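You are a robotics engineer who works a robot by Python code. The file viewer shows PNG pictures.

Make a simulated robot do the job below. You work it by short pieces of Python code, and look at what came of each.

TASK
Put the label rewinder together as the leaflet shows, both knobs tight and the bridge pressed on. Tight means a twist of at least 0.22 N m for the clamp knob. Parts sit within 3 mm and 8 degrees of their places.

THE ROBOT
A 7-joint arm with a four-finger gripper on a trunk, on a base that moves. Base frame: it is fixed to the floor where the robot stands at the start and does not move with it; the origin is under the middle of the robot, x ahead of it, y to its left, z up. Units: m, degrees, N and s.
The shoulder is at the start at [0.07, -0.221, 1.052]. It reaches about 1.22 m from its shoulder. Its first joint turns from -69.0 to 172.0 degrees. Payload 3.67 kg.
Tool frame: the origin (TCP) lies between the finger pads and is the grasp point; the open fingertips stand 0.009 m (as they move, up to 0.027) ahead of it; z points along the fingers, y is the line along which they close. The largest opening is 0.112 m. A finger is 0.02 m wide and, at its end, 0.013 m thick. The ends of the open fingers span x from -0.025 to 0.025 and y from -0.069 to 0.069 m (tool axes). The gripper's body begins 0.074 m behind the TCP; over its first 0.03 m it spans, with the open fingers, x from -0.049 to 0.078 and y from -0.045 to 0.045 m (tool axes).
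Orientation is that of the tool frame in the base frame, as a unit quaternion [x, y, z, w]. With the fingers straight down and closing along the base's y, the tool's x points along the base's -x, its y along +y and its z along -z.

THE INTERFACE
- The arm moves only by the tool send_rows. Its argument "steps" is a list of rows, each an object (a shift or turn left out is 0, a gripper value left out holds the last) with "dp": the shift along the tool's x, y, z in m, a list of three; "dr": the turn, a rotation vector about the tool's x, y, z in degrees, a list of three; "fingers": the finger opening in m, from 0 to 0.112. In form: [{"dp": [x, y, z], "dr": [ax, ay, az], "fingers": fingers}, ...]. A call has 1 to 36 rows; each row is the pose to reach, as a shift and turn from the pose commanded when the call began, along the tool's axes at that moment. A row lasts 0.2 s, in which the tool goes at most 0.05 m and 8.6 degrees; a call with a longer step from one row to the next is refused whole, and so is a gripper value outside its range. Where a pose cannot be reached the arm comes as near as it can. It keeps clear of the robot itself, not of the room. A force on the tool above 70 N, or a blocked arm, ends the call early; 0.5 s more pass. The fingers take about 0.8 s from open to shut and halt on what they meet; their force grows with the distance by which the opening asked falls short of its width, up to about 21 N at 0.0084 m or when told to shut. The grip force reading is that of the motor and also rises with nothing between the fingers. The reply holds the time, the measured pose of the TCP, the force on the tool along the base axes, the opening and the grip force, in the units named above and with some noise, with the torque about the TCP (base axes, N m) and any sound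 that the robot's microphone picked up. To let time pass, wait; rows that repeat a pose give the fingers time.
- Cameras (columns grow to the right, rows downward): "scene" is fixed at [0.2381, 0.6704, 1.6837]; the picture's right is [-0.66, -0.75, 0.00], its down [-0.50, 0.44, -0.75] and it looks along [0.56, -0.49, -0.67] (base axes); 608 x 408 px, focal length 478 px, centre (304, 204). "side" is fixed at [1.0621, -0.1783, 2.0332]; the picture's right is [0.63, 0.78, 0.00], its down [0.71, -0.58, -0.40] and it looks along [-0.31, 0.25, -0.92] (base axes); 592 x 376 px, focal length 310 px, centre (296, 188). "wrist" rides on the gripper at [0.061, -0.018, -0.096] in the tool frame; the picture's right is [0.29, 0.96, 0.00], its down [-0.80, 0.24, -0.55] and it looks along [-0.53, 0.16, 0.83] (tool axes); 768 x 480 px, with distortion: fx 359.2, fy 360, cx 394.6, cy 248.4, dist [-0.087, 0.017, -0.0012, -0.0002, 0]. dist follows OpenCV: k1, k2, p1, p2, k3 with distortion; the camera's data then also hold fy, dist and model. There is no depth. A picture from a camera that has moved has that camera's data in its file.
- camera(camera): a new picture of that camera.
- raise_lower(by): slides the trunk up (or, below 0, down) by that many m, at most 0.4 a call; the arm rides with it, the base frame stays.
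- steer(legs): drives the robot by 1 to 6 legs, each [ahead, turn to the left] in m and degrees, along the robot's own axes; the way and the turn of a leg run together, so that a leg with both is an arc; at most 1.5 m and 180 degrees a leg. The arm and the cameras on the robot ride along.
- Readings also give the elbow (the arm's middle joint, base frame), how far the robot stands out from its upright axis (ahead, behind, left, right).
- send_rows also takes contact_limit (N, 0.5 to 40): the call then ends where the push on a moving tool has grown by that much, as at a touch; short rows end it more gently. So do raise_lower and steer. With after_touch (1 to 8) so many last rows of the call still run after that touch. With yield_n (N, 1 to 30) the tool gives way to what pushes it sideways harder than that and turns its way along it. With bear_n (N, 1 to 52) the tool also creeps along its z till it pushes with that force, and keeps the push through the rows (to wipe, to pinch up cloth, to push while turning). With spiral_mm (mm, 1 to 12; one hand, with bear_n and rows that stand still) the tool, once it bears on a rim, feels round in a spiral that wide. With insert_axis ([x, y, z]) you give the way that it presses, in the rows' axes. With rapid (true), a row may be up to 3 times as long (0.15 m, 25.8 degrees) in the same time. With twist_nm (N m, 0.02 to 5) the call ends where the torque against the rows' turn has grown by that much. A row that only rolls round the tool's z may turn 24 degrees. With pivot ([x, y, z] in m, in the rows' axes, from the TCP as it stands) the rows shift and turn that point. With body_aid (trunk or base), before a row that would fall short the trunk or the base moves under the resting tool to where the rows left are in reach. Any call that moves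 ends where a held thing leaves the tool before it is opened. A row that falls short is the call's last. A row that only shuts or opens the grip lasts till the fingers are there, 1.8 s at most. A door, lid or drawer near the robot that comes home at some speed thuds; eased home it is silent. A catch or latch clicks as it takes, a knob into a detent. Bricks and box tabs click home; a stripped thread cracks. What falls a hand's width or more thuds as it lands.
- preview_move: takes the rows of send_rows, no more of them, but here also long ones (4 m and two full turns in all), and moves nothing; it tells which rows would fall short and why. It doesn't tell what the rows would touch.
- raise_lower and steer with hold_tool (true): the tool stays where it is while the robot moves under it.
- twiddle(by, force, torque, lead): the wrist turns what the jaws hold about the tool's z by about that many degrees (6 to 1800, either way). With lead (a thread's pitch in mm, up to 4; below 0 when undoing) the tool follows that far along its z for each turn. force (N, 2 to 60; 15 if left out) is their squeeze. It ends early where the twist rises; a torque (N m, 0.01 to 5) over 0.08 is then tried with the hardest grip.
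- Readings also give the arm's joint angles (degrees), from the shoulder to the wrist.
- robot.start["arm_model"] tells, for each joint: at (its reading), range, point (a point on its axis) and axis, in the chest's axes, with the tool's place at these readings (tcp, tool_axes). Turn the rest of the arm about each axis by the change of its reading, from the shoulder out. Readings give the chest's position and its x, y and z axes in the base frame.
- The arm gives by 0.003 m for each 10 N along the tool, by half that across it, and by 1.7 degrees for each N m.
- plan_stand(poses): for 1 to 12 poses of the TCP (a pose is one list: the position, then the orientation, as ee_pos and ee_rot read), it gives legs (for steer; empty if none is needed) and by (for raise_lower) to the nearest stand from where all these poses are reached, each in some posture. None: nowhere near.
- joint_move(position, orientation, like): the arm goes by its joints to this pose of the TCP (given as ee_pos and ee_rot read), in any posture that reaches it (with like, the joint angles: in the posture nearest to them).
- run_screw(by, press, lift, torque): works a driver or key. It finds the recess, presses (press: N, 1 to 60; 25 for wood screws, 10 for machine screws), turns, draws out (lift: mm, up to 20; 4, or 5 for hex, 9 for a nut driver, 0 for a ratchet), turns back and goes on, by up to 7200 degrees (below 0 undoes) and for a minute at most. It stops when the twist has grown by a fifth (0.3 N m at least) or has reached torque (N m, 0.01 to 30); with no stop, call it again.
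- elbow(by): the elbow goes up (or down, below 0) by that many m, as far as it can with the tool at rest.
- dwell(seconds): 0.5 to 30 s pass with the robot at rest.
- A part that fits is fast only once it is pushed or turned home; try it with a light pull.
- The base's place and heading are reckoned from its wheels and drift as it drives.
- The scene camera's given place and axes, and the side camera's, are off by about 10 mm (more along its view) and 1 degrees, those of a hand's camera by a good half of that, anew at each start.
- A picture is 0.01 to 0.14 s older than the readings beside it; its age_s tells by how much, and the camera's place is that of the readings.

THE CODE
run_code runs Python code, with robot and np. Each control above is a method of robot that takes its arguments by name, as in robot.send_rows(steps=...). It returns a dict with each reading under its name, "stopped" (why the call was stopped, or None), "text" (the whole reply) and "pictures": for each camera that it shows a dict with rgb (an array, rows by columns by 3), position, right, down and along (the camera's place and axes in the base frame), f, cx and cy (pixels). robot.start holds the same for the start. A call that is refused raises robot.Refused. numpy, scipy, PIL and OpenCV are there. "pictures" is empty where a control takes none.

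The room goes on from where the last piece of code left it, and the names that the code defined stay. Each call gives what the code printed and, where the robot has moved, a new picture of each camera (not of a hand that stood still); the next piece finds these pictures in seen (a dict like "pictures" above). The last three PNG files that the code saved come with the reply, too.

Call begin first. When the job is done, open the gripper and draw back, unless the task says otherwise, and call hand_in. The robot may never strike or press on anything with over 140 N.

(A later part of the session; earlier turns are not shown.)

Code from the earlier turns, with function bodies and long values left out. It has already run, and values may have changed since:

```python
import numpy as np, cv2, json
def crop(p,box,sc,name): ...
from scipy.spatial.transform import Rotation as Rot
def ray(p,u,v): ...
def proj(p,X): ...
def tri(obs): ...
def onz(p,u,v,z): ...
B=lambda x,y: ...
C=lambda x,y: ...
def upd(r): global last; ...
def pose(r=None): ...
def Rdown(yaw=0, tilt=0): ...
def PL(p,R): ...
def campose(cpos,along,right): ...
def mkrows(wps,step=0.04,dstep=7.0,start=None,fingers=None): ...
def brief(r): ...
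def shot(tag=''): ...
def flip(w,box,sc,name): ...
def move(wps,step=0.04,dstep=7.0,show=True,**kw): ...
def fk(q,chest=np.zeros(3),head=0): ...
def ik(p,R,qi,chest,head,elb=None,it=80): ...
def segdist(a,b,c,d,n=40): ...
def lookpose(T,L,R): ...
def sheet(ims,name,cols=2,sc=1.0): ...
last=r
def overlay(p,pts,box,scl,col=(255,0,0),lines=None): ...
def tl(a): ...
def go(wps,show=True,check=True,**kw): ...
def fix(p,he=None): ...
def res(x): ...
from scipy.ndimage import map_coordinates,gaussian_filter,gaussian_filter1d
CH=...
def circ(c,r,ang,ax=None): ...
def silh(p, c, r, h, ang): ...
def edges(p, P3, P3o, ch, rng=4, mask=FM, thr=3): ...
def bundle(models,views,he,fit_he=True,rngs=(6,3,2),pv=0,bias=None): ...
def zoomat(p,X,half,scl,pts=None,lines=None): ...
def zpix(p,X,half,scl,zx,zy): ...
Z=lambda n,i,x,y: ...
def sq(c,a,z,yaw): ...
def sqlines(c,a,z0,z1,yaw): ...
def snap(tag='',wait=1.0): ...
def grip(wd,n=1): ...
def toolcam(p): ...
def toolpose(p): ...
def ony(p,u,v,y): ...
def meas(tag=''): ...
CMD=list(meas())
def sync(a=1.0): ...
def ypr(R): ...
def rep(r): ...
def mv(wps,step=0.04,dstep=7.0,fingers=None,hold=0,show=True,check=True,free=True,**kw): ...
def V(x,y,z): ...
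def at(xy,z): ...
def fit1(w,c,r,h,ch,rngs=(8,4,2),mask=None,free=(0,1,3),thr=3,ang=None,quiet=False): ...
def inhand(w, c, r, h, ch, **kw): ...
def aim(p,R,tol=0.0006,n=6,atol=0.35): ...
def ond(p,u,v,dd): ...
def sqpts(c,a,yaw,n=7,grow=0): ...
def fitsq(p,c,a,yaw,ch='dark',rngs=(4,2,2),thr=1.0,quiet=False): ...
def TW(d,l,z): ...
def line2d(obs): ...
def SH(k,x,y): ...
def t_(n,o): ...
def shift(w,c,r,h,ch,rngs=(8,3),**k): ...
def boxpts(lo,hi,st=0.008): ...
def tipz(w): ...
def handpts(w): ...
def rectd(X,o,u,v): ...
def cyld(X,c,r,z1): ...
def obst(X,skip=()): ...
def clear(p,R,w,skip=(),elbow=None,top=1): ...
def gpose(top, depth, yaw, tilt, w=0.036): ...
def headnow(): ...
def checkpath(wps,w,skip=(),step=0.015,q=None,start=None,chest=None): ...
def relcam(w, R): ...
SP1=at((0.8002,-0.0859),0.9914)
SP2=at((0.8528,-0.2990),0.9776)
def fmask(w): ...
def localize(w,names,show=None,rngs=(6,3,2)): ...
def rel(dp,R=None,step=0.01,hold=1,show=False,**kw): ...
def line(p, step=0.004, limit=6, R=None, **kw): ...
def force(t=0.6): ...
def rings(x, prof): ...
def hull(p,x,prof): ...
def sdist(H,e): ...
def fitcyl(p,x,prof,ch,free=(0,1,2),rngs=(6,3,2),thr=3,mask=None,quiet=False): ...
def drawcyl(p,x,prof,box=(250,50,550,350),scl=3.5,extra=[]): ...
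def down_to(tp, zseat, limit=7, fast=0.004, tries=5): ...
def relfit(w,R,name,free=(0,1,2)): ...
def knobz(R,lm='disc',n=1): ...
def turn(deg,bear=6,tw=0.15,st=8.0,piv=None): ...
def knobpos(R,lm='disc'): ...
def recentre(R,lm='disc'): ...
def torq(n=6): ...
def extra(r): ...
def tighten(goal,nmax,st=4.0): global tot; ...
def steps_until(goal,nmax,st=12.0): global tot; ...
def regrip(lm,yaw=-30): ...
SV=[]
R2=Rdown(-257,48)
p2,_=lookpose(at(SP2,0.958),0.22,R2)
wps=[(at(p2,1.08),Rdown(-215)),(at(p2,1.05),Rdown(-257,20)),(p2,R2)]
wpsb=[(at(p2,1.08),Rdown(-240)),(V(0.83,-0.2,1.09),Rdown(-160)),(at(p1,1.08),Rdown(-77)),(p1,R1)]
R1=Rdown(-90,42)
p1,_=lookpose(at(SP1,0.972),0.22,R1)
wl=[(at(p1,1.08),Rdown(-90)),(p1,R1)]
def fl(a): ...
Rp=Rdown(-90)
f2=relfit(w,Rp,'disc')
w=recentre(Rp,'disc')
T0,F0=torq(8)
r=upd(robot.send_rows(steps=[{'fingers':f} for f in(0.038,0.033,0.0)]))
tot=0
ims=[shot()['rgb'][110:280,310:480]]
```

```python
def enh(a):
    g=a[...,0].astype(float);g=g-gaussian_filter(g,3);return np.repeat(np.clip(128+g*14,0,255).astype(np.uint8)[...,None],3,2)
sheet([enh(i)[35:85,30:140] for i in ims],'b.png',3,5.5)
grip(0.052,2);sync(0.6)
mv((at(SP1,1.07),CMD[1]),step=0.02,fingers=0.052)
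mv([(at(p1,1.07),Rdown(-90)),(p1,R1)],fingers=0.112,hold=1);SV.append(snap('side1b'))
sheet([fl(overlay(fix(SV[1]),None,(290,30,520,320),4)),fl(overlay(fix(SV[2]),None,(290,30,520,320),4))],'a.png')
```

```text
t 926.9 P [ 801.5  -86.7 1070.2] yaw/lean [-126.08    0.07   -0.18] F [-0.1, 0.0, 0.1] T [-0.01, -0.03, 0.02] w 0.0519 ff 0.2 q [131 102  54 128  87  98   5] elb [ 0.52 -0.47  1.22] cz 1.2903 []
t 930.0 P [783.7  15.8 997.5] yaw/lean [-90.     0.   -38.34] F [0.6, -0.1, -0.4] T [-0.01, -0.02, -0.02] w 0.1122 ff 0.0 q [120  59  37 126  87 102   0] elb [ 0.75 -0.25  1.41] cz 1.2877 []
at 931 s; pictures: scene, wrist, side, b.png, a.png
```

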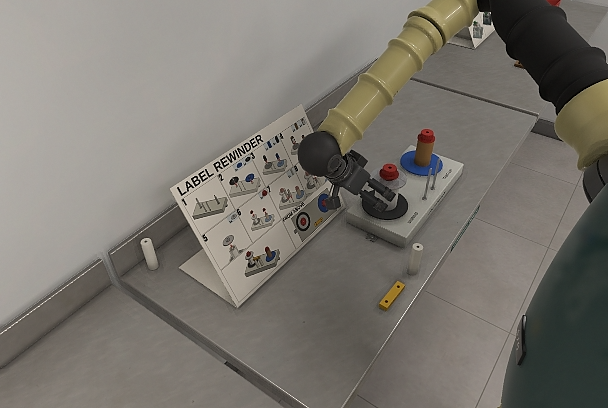

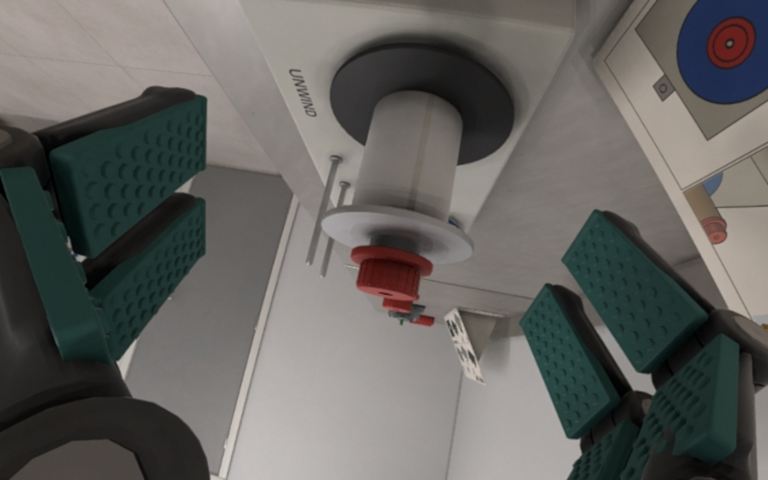

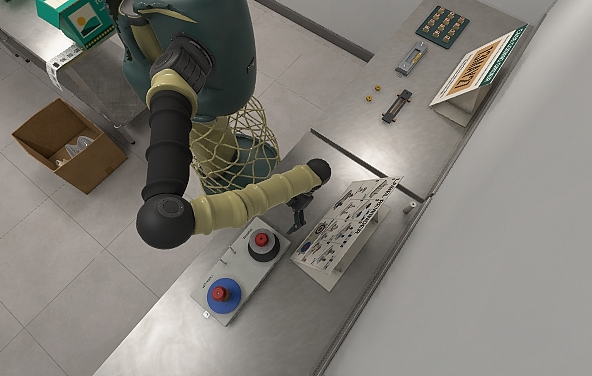

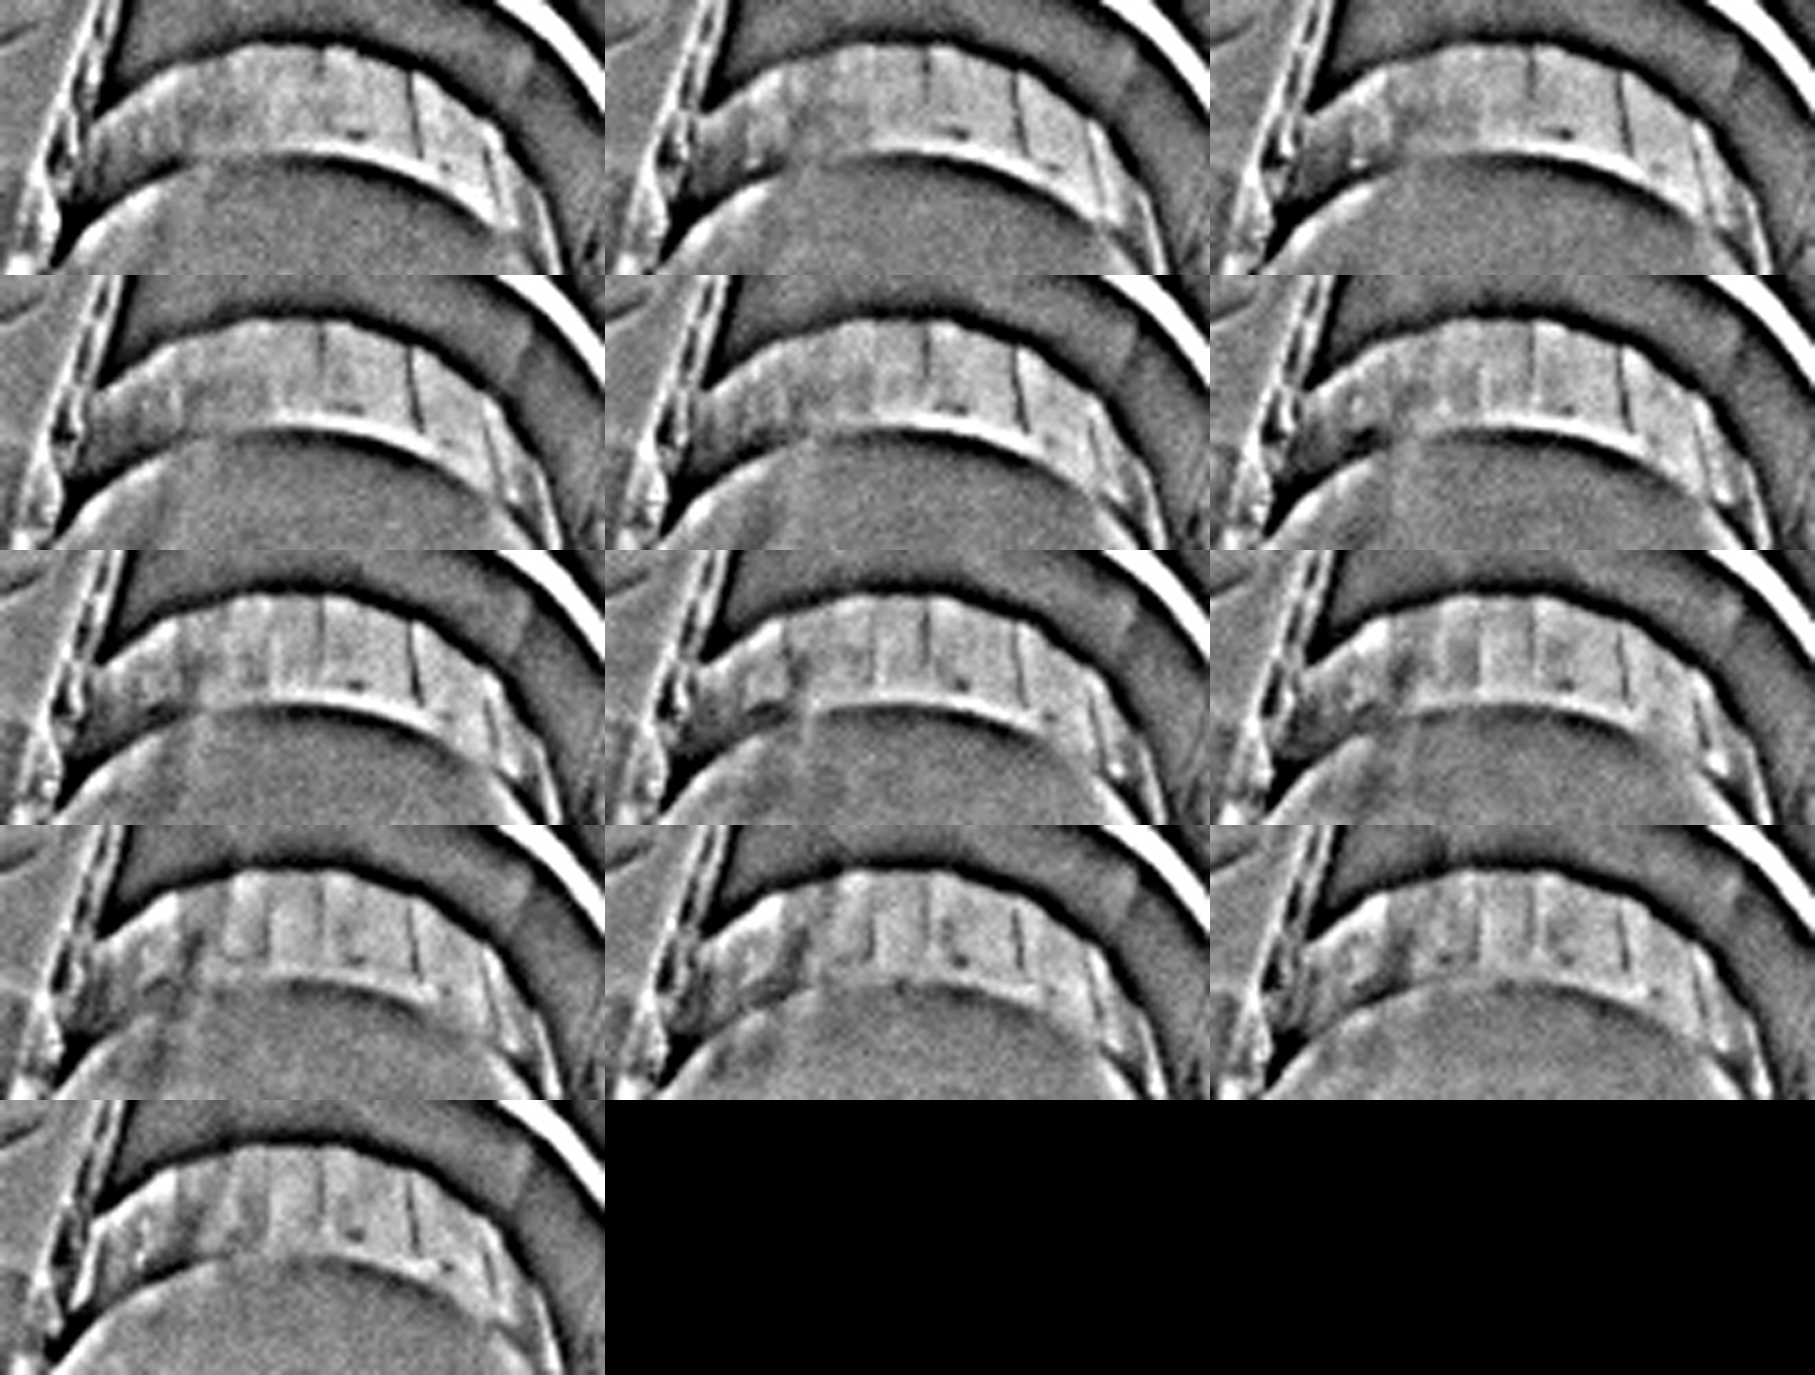

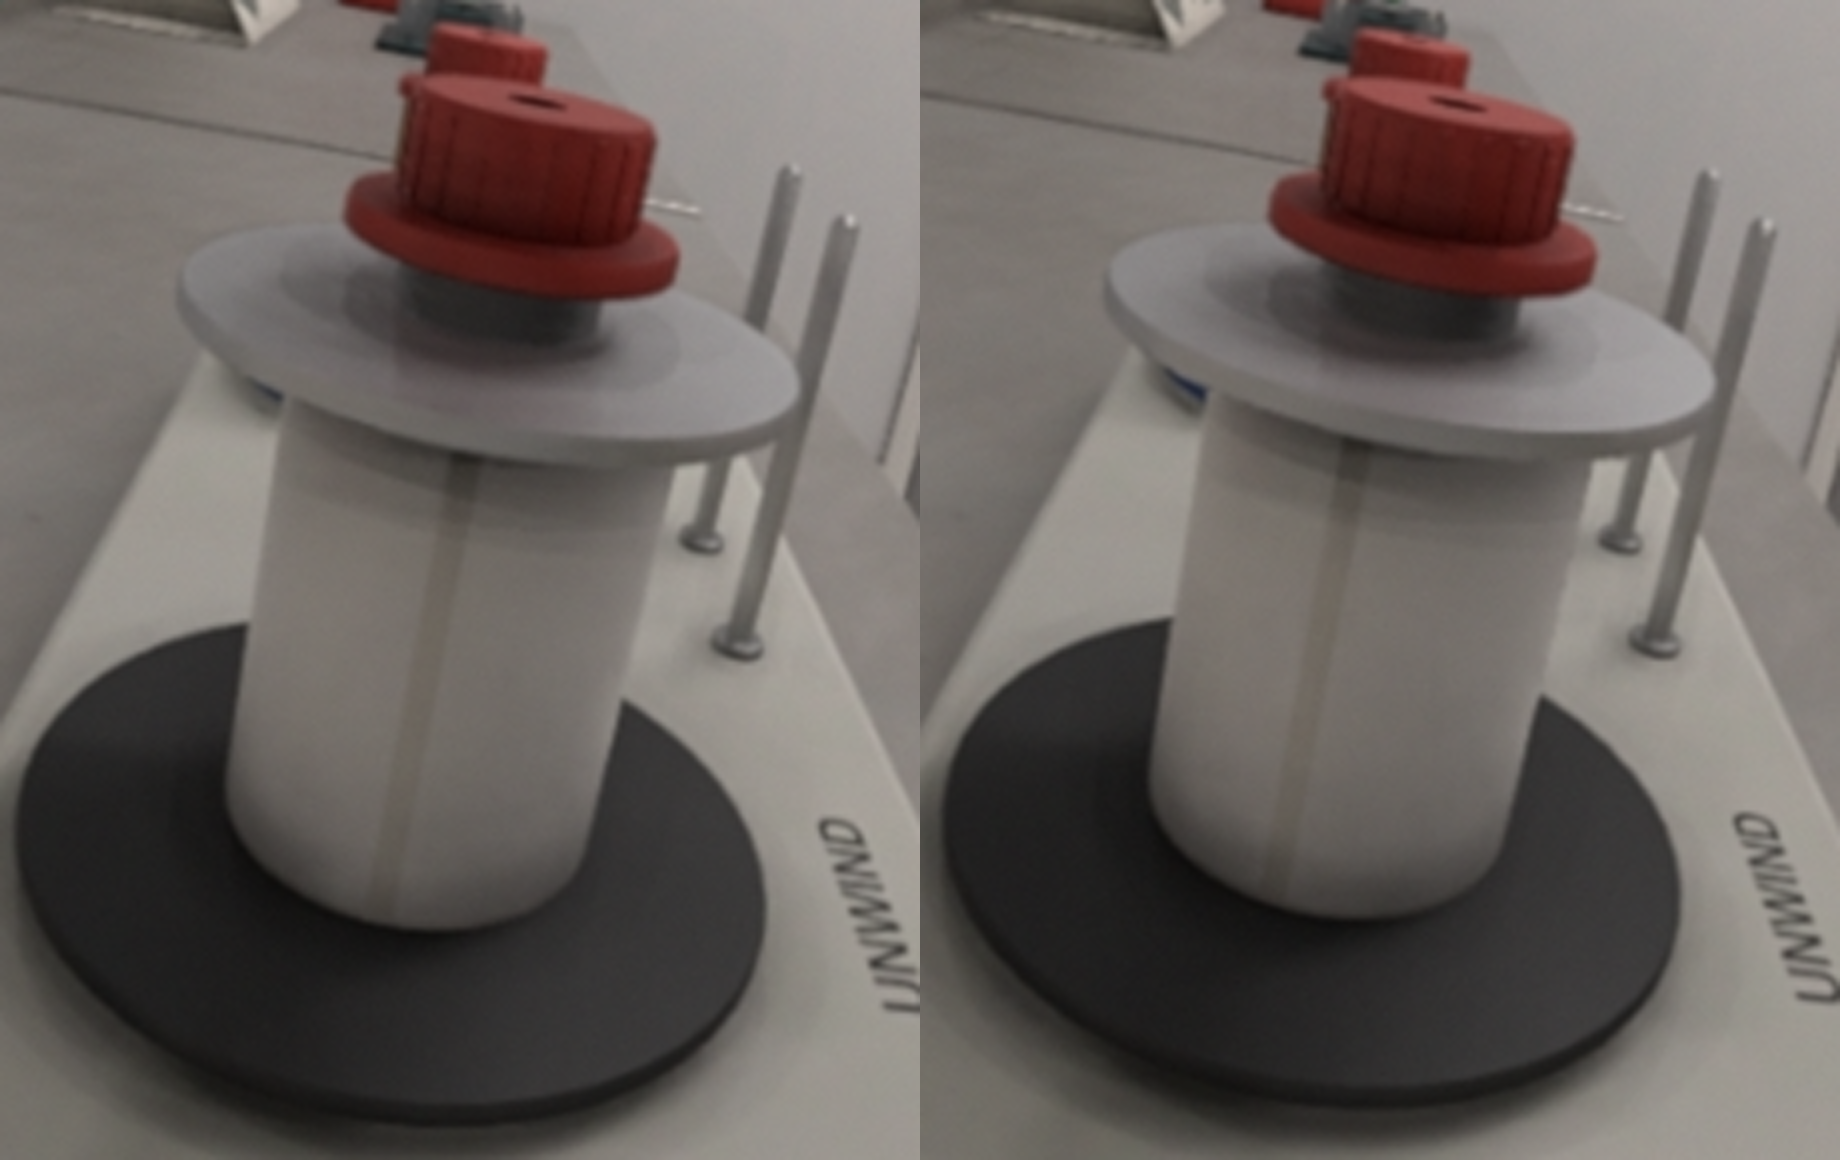

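```python
mv([(at(p1,1.08),Rdown(-90)),(at(SP1,1.075),Rdown(-90))],fingers=0.07)
DV={1:[],2:[]}
for k,(S_,zt) in {1:(SP1,0.9983),2:(SP2,0.9853)}.items():
    if k==2: mv([(at(SP1,1.075),CMD[1]),(at(SP2,1.07),CMD[1])],show=False)
    for yaw in ((-40,-130,-220) if k==1 else (-220,-130,-40)):
        mv((at(S_,zt+0.05),Rdown(yaw)),dstep=8,hold=1,show=False);DV[k].append((snap('depth'),at(S_,zt),yaw))
sheet([zoomat(fix(w),c,22,12) for k in(1,2) for w,c,y in sorted(DV[k],key=lambda t:t[2])],'a.png',3)
```

```text
t 933.4 P [ 799.1  -84.9 1074.2] yaw/lean [-90.02  -0.03  -0.04] F [-0.8, 0.5, 0.0] T [0.0, 0.01, -0.01] w 0.0699 ff 0.0 q [138 102  50 129  87 101 -31] elb [ 0.53 -0.47  1.21] cz 1.289 []
at 958 s; pictures: scene, wrist, side, a.png
```

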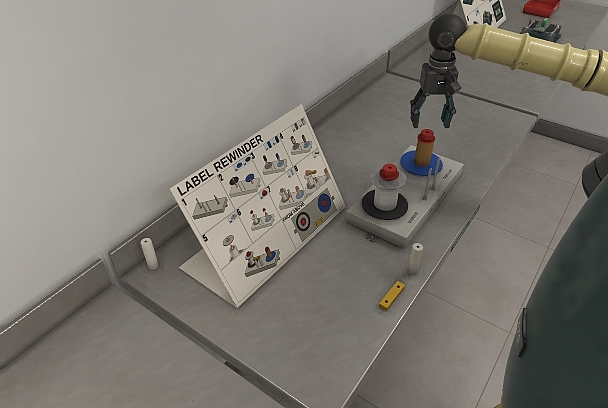

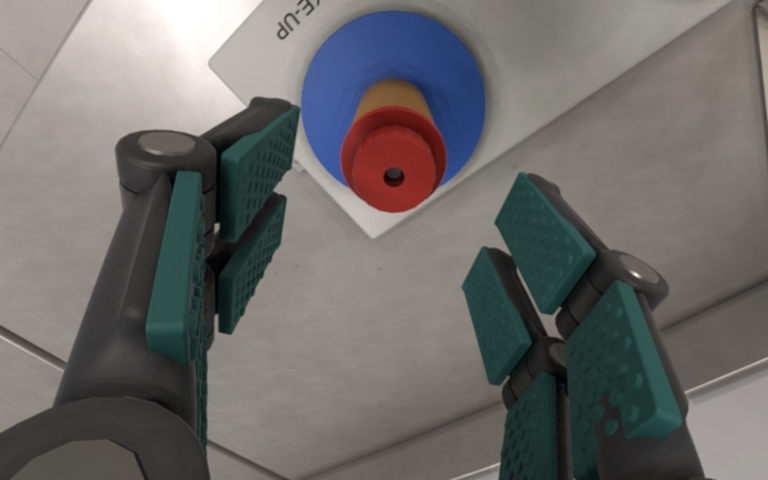

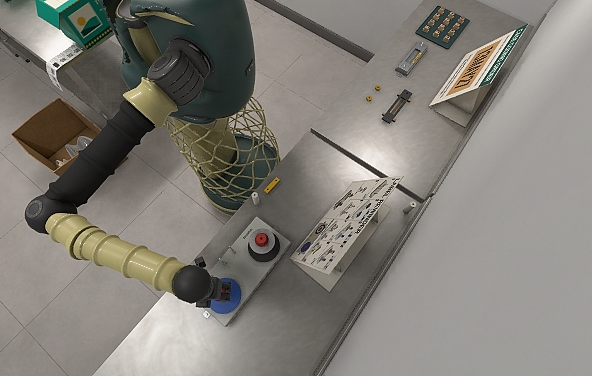

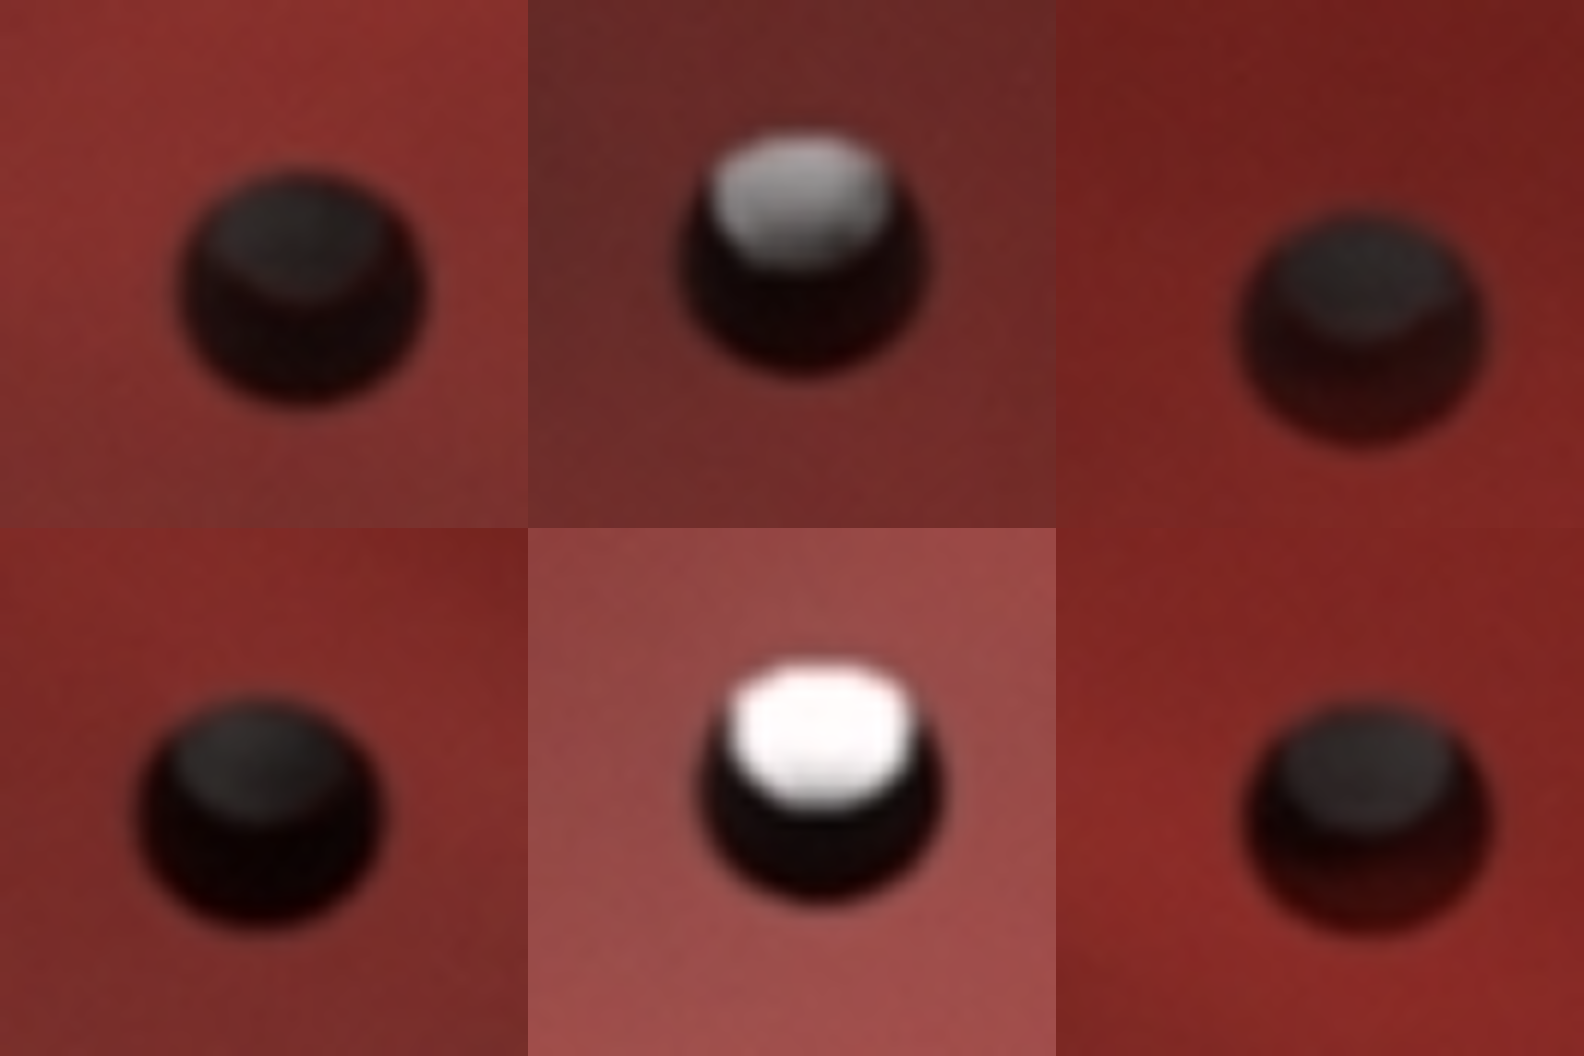

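```python
CH['green']=lambda a:a[...,1];CH['nred']=lambda a:-(a[...,0]-a[...,1])
for k in(1,2):
    for w,c,y in sorted(DV[k],key=lambda t:t[2]):
        p=fix(w);xh=fit1(w,c,0.0042,0,'nred',rngs=(8,3,2),quiet=True,thr=1)
        v=p['position']-xh[:3];az=np.arctan2(v[1],v[0]);ang=az+np.pi+np.radians(np.linspace(-50,50,25))
        xt=fit1(w,xh[:3]-[0,0,0.007],0.0031,0,'green',rngs=(2,1.5,1.5),free=(2,),ang=ang,thr=0.5,quiet=True)
        print(k,y,'hole r',round(xh[3]*1000,2),'depth',round((xh[2]-xt[2])*1000,2))
```

```text
1 -220 hole r 4.18 depth 6.76
1 -130 hole r 4.28 depth 6.64
1 -40 hole r 4.26 depth 6.89
2 -220 hole r 4.16 depth 6.55
2 -130 hole r 4.21 depth 6.0
2 -40 hole r 4.2 depth 6.62
at 958 s; pictures: none, as the robot has not moved
```

```python
def gripknob(S_,ztop,yaw,lm):
    R=Rdown(yaw)
    mv((at(S_,ztop+0.05),R),dstep=8,hold=1,fingers=0.047,show=False)
    w=snap(wait=0.5);f2=relfit(w,R,lm);rel([f2[0],f2[1],0])
    r=line(at(CMD[0],ztop+0.016),0.003,3);assert not r['stopped']
    recentre(R,lm)
    T0,F0=torq(8)
    r=upd(robot.send_rows(steps=[{'fingers':f} for f in(0.038,0.033,0.0)]));rep(r);return T0
def curve(sts,hi=0.6,n=3):
    global tot
    o=[]
    for st in sts:
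        k=int(np.ceil(abs(st)/4));r=upd(robot.send_rows(steps=[{'dr':[0,0,st*(i+1)/k]} for i in range(k)]));tot+=st;CMD[1]=CMD[1]*Rot.from_euler('z',st,degrees=True)
        ex=extra(r);Ts=[r['wrist_torque'][2]]
        for j in range(n):
            r=upd(robot.dwell(seconds=0.5));Ts.append(r['wrist_torque'][2]);ex+=extra(r)
        t=np.mean(Ts)-T0[2];o.append((tot,t));print(tot,round(t,3),Ts,r['mean force'],r['gripper_width'],ex)
        if st>0 and t>hi:break
    return o
mv((at(SP2,1.04),Rdown(-140)),dstep=8,show=False)
T0=gripknob(SP2,0.9855,-230,'fl2');tot=0
ims=[shot()['rgb'][110:280,310:480]]
c1=curve([-1.5]*10+[-3]*3)
```

```text
fit [  -0.34    0.49 -151.46   59.7 ] n 47 inl 47
t 967.4 P [ 851.3 -296.4 1000.6] yaw/lean [130.05   0.04  -0.18] F [0.4, -0.1, -0.2] T [-0.02, -0.01, 0.0] w 0.0473 ff 0.1 q [124 115  62 113  78  98  80] elb [ 0.42 -0.5   1.17] cz 1.2897 []
fit [   0.49   -1.01 -118.56   59.7 ] n 41 inl 40
hole rel [  1.3  -1.7 -16. ] ref rel [   0.5   -1.  -118.6] TCP z 1.002 knob top 0.9859 by axis 0.984
fit [  -0.1     0.46 -116.22   59.7 ] n 41 inl 41
hole rel [  0.9  -0.4 -13.5] ref rel [  -0.1    0.5 -116.2] TCP z 0.9996 knob top 0.9862 by axis 0.9839
[130.03   0.08  -0.1 ]
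t 975.1 P [ 852.2 -299.9  998.8] yaw/lean [130.08   0.03   0.03] F [-0.6, 0.1, 1.7] T [0.02, -0.04, 0.07] w 0.0311 ff 20.3 q [124 115  62 113  78  98  80] elb [ 0.42 -0.5   1.17] cz 1.2897 ['mean force: [0.36, 0.03, 0.09]']
-1.5 -0.359 [-0.49, -0.41, -0.29, -0.21] [1.12, 0.84, 0.35] 0.0311 []
-3.0 -0.611 [-0.85, -0.62, -0.5, -0.44] [0.97, 0.85, 1.33] 0.0311 []
-4.5 -0.596 [-0.86, -0.59, -0.48, -0.42] [1.18, 0.94, 1.18] 0.0311 []
-6.0 -0.601 [-0.87, -0.61, -0.5, -0.39] [1.29, 1.14, 1.51] 0.0311 []
-7.5 -0.591 [-0.82, -0.67, -0.51, -0.33] [0.75, 0.73, 1.77] 0.0311 []
-9.0 -0.589 [-0.9, -0.64, -0.44, -0.34] [0.73, 1.02, 1.32] 0.0311 []
-10.5 -0.519 [-0.72, -0.54, -0.44, -0.34] [0.91, 1.11, 1.63] 0.0311 []
-12.0 -0.566 [-0.79, -0.58, -0.45, -0.41] [0.55, 1.11, 1.36] 0.0311 []
-13.5 -0.531 [-0.67, -0.62, -0.45, -0.35] [1.14, 1.22, 1.21] 0.0311 []
-15.0 -0.569 [-0.76, -0.56, -0.54, -0.38] [-1.89, 2.68, 1.76] 0.0311 []
-18.0 -0.486 [-0.64, -0.54, -0.37, -0.36] [0.74, 1.25, 2.71] 0.0311 []
-21.0 -0.376 [-0.43, -0.42, -0.34, -0.28] [0.86, 1.43, 2.35] 0.0311 []
-24.0 -0.331 [-0.43, -0.32, -0.29, -0.25] [0.89, 1.31, 2.37] 0.0311 []
at 1001 s; pictures: scene, wrist, side
```

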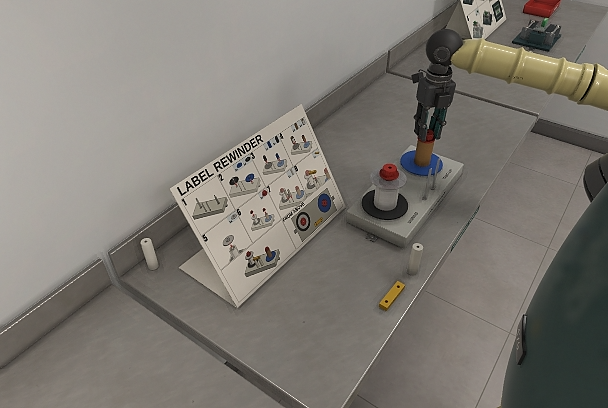

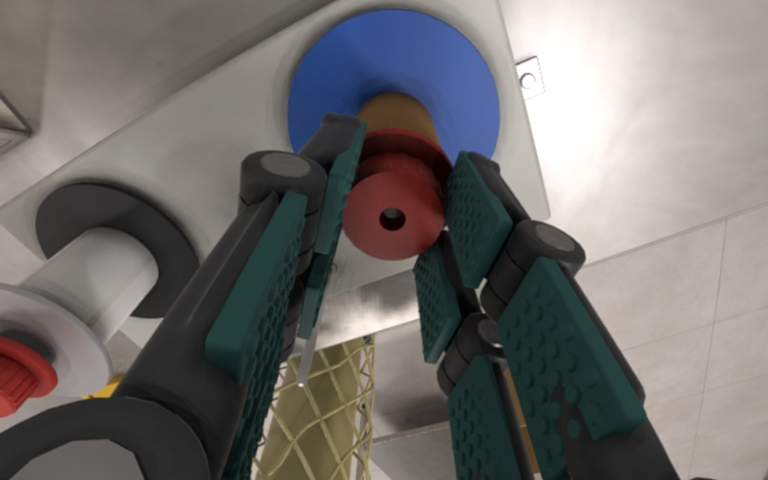

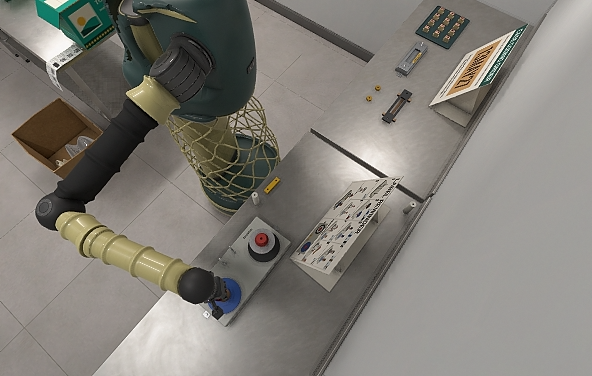

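```python
ims.append(shot()['rgb'][110:280,310:480])
c2=curve([-3]*5+[-10]*2,n=2)
ims.append(shot()['rgb'][110:280,310:480])
sheet([enh(i)[35:85,30:140] for i in ims],'b.png',3,5.5)
```

```text
-27.0 -0.292 [-0.31, -0.29, -0.25] [0.99, 1.55, 2.21] 0.0311 []
-30.0 -0.359 [-0.39, -0.36, -0.3] [-2.63, 0.5, 0.25] 0.0311 []
-33.0 -0.679 [-0.9, -0.61, -0.5] [0.73, 1.19, 1.06] 0.0311 []
-36.0 -0.645 [-0.8, -0.63, -0.48] [0.55, 1.35, 1.37] 0.0311 []
-39.0 -0.555 [-0.65, -0.49, -0.5] [1.23, 1.15, 1.32] 0.0311 []
-49.0 -0.392 [-0.41, -0.4, -0.34] [0.8, 0.9, 1.41] 0.0311 []
-59.0 -0.322 [-0.37, -0.32, -0.25] [0.44, 1.21, 1.28] 0.0311 []
at 1012 s; pictures: scene, wrist, side, b.png
```

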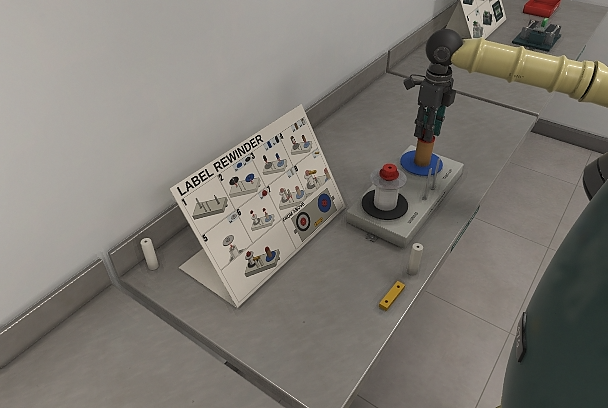

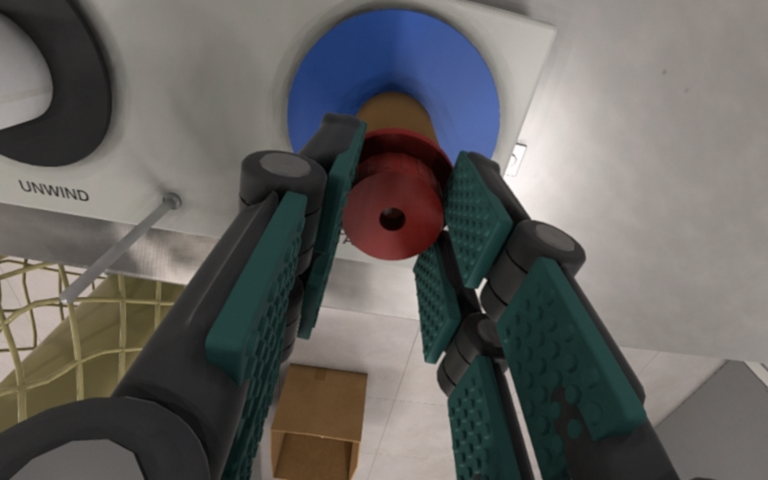

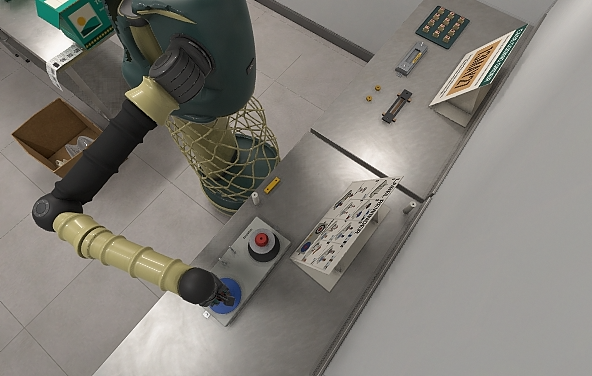

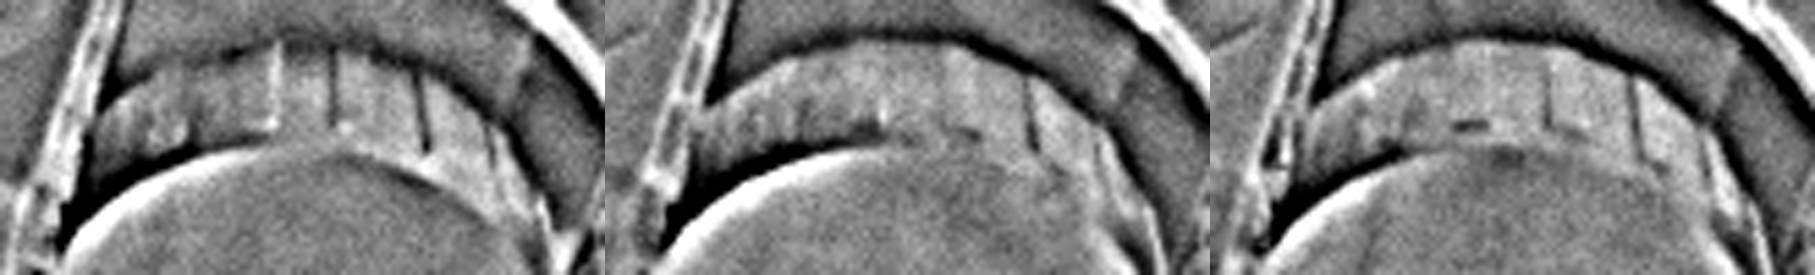

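```python
ims=[shot()['rgb'][110:280,310:480]]
for i in range(5):
    curve([2.5],n=1,hi=9);ims.append(shot()['rgb'][110:280,310:480]);print('   ff',last['finger_force'],last['joint angles'][6])
    if abs(last['wrist_torque'][2])>0.6:break
sheet([enh(i)[35:85,30:140] for i in ims],'b.png',3,5.5)
```

```text
-56.5 0.131 [0.17, 0.11] [0.4, 0.83, 1.41] 0.0309 []
   ff 21.4 22.9
-54.0 0.121 [0.14, 0.12] [0.36, 1.26, 1.33] 0.0309 []
   ff 21.3 25.3
-51.5 0.201 [0.25, 0.17] [0.86, 1.04, 1.37] 0.0302 []
   ff 20.7 27.9
-49.0 0.161 [0.23, 0.11] [-1.62, -0.96, 1.56] 0.03 []
   ff 21.1 30.8
-46.5 0.196 [0.28, 0.13] [-2.41, -1.04, 0.88] 0.03 []
   ff 20.2 33.3
at 1017 s; pictures: scene, wrist, side, b.png
```

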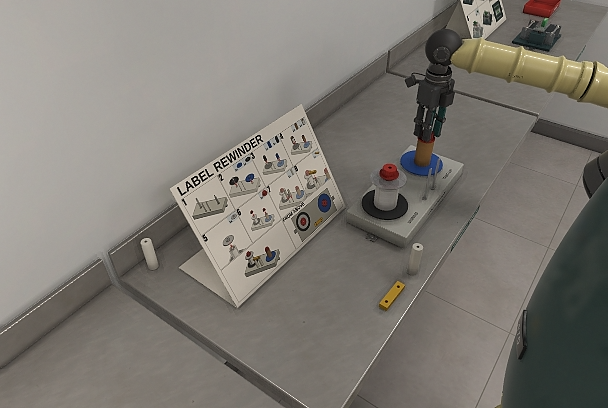

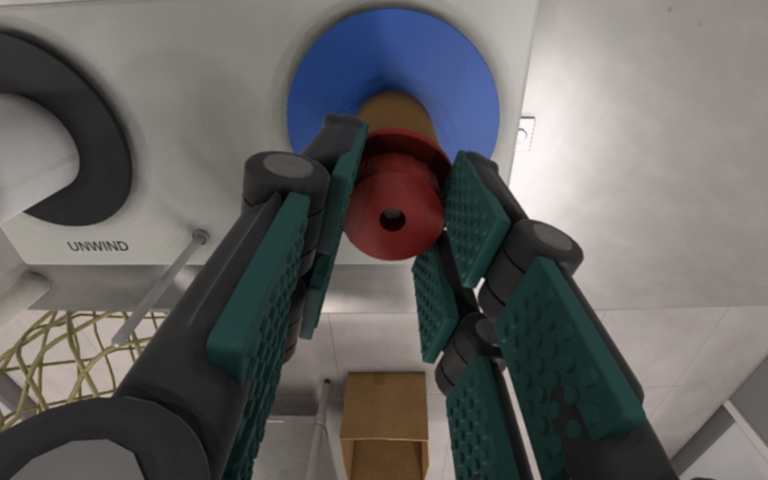

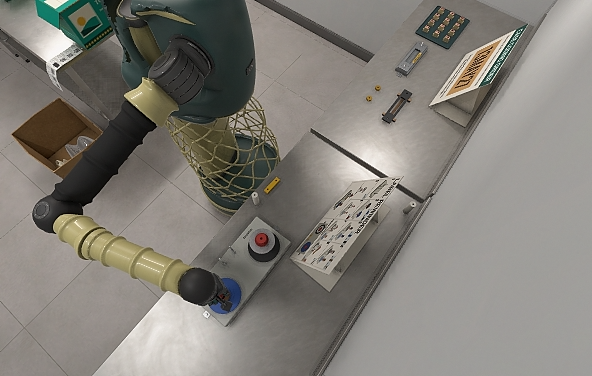

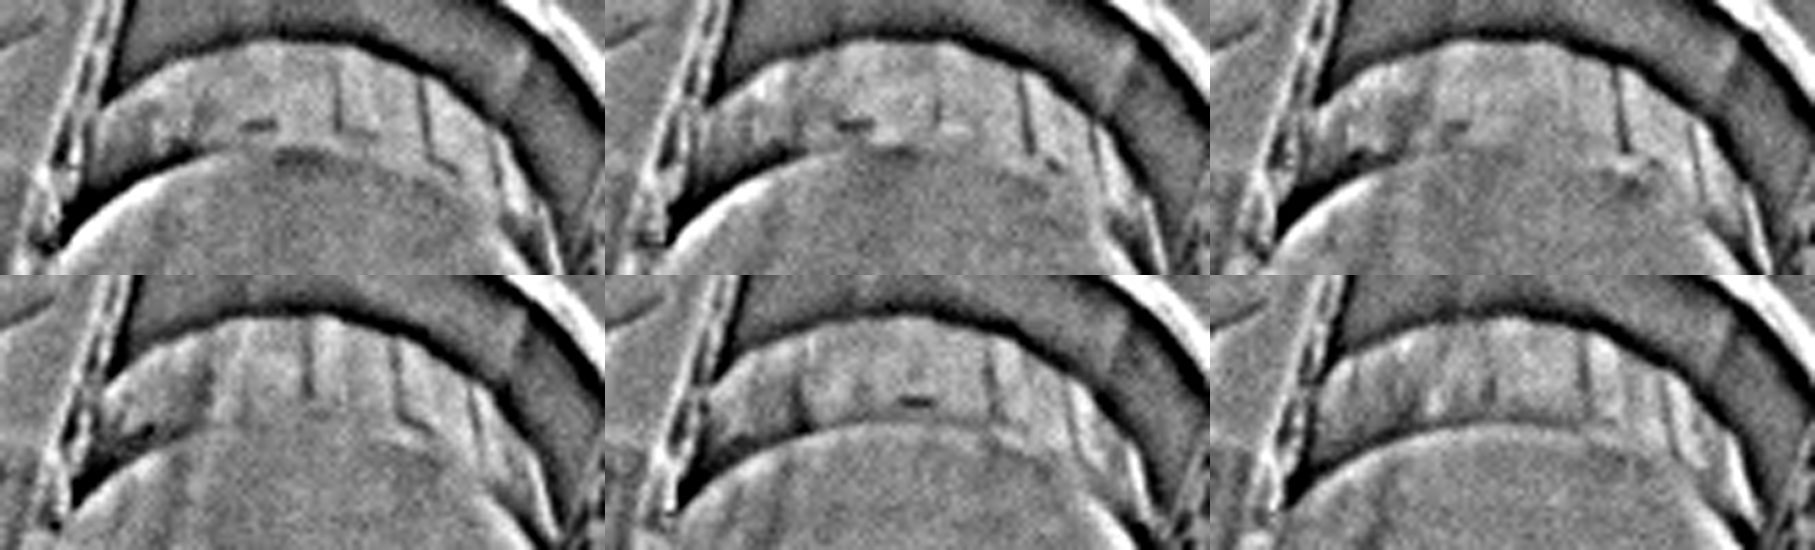

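```python
def fwd(nmax,peak,st=1.5,pics=None):
    global tot
    for i in range(nmax):
        r=upd(robot.send_rows(steps=[{'dr':[0,0,st]}]));tot+=st;CMD[1]=CMD[1]*Rot.from_euler('z',st,degrees=True);t1=r['wrist_torque'][2]-T0[2];ex=extra(r)
        r=upd(robot.dwell(seconds=0.5));t2=r['wrist_torque'][2]-T0[2];print(tot,round(t1,2),round(t2,2),r['mean force'],r['gripper_width'],ex+extra(r))
        if pics is not None:pics.append(shot()['rgb'][110:280,310:480])
        if t1>peak:return True
    return False
ims=[];ok=fwd(24,0.55,pics=ims);print(ok)
sheet([enh(i)[35:85,30:140] for i in ims[-9:]],'b.png',3,5.5)
```

```text
-45.0 0.29 0.19 [-0.14, 0.28, -0.01] 0.0295 []
-43.5 0.32 0.25 [0.39, 1.05, 0.08] 0.0295 []
-42.0 0.32 0.27 [0.64, 1.27, 0.3] 0.0295 []
-40.5 0.35 0.32 [0.66, 1.07, 0.47] 0.0295 []
-39.0 0.38 0.25 [0.63, 0.72, 0.69] 0.0295 []
-37.5 0.42 0.27 [0.65, 1.15, 0.83] 0.0299 []
-36.0 0.44 0.4 [1.02, 0.75, 0.57] 0.0299 []
-34.5 0.47 0.38 [0.83, 1.03, 0.9] 0.0299 []
-33.0 0.49 0.35 [3.8, 1.86, 1.1] 0.0299 []
-31.5 0.57 0.41 [2.68, 0.52, 0.78] 0.0299 []
True
at 1026 s; pictures: scene, wrist, side, b.png
```

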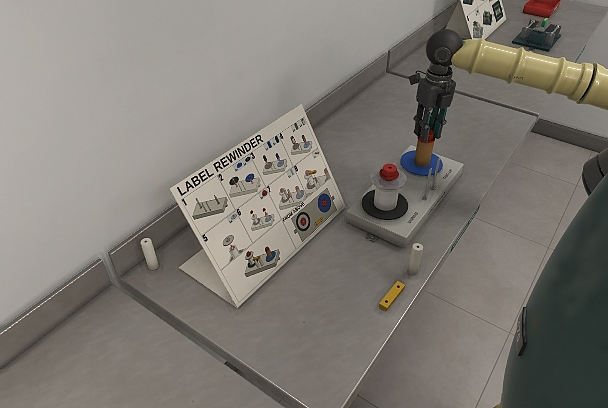

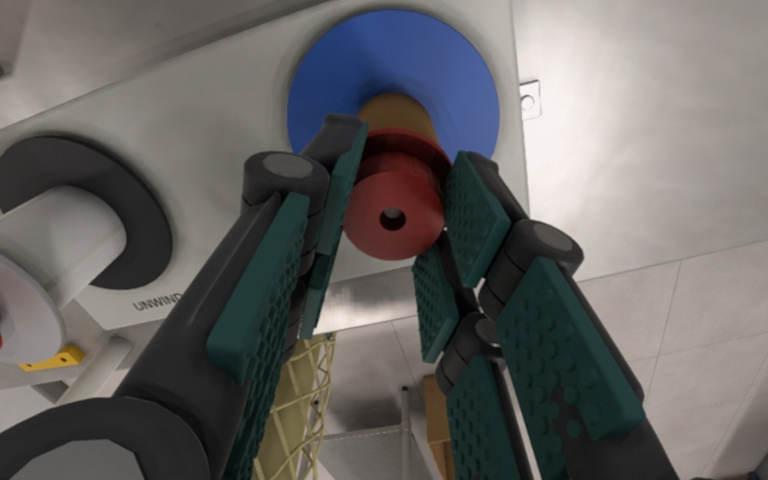

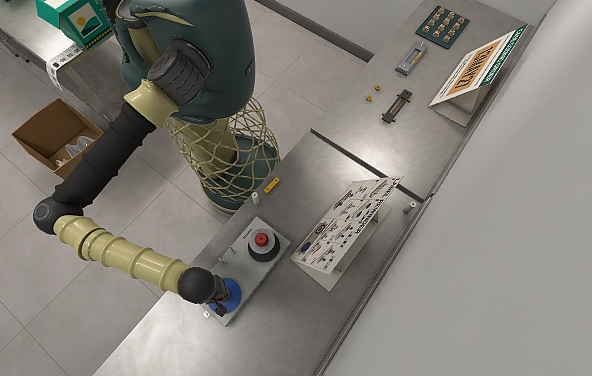

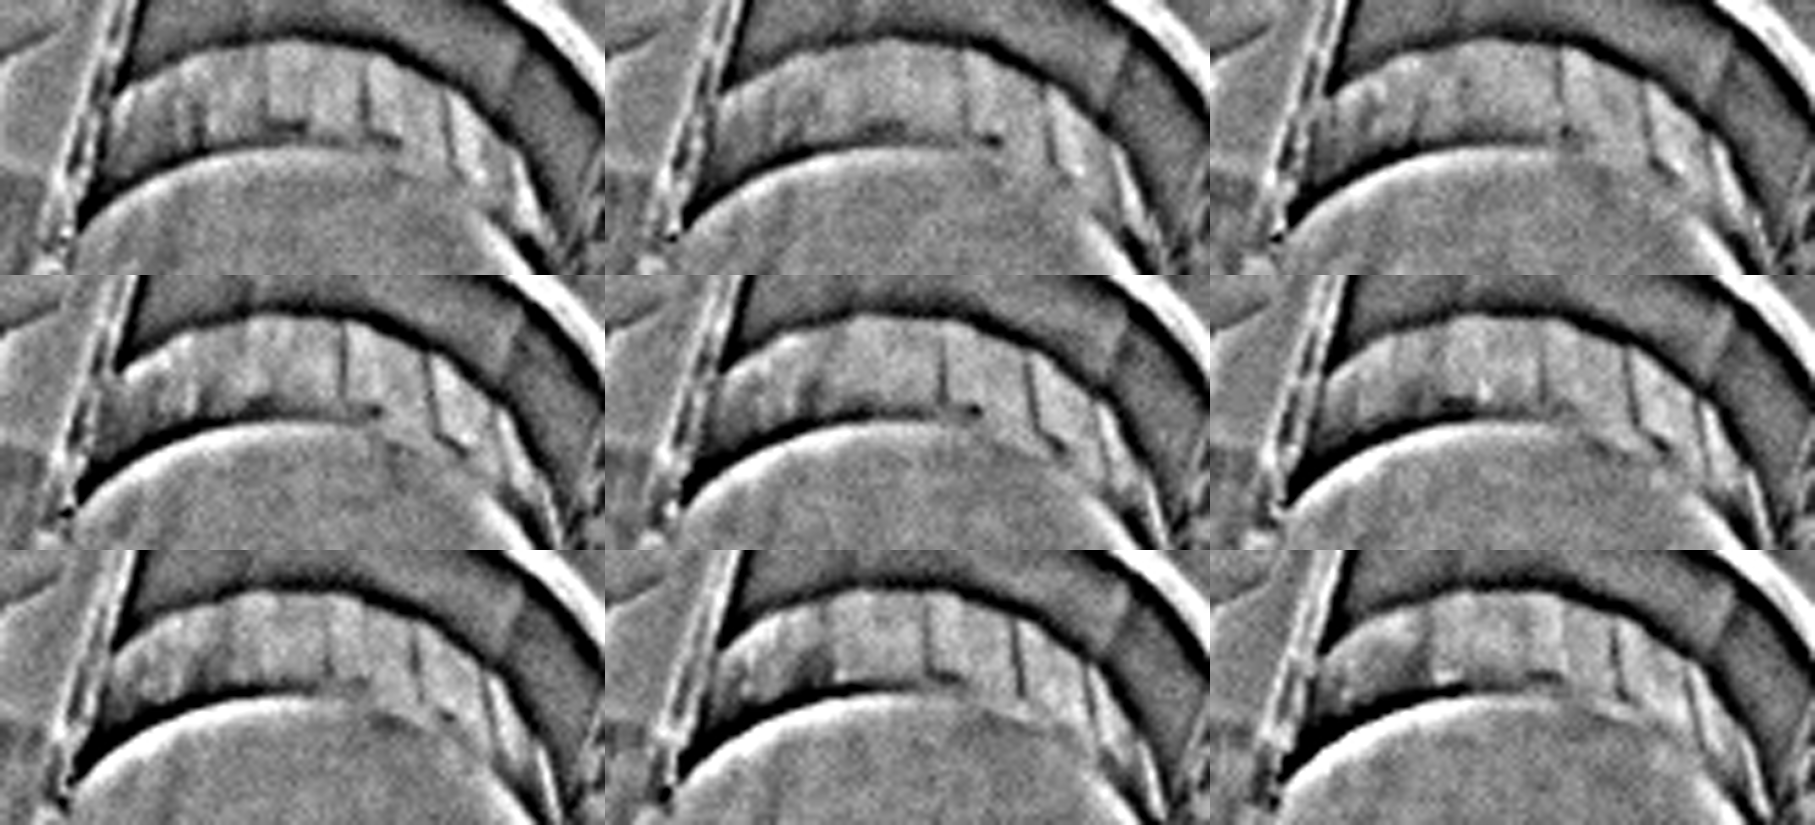

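```python
r=grip(0.05,2)
sync(0.6)
print(CMD)
import inspect
```

```text
[array([ 0.8516, -0.2988,  0.9988]), Rotation.from_matrix(array([[ 0.9488, -0.3159,  0.0008],
                            [-0.3159, -0.9488,  0.0005],
                            [ 0.0006, -0.0008, -1.    ]]))]
at 1027 s; pictures: scene, wrist, side
```

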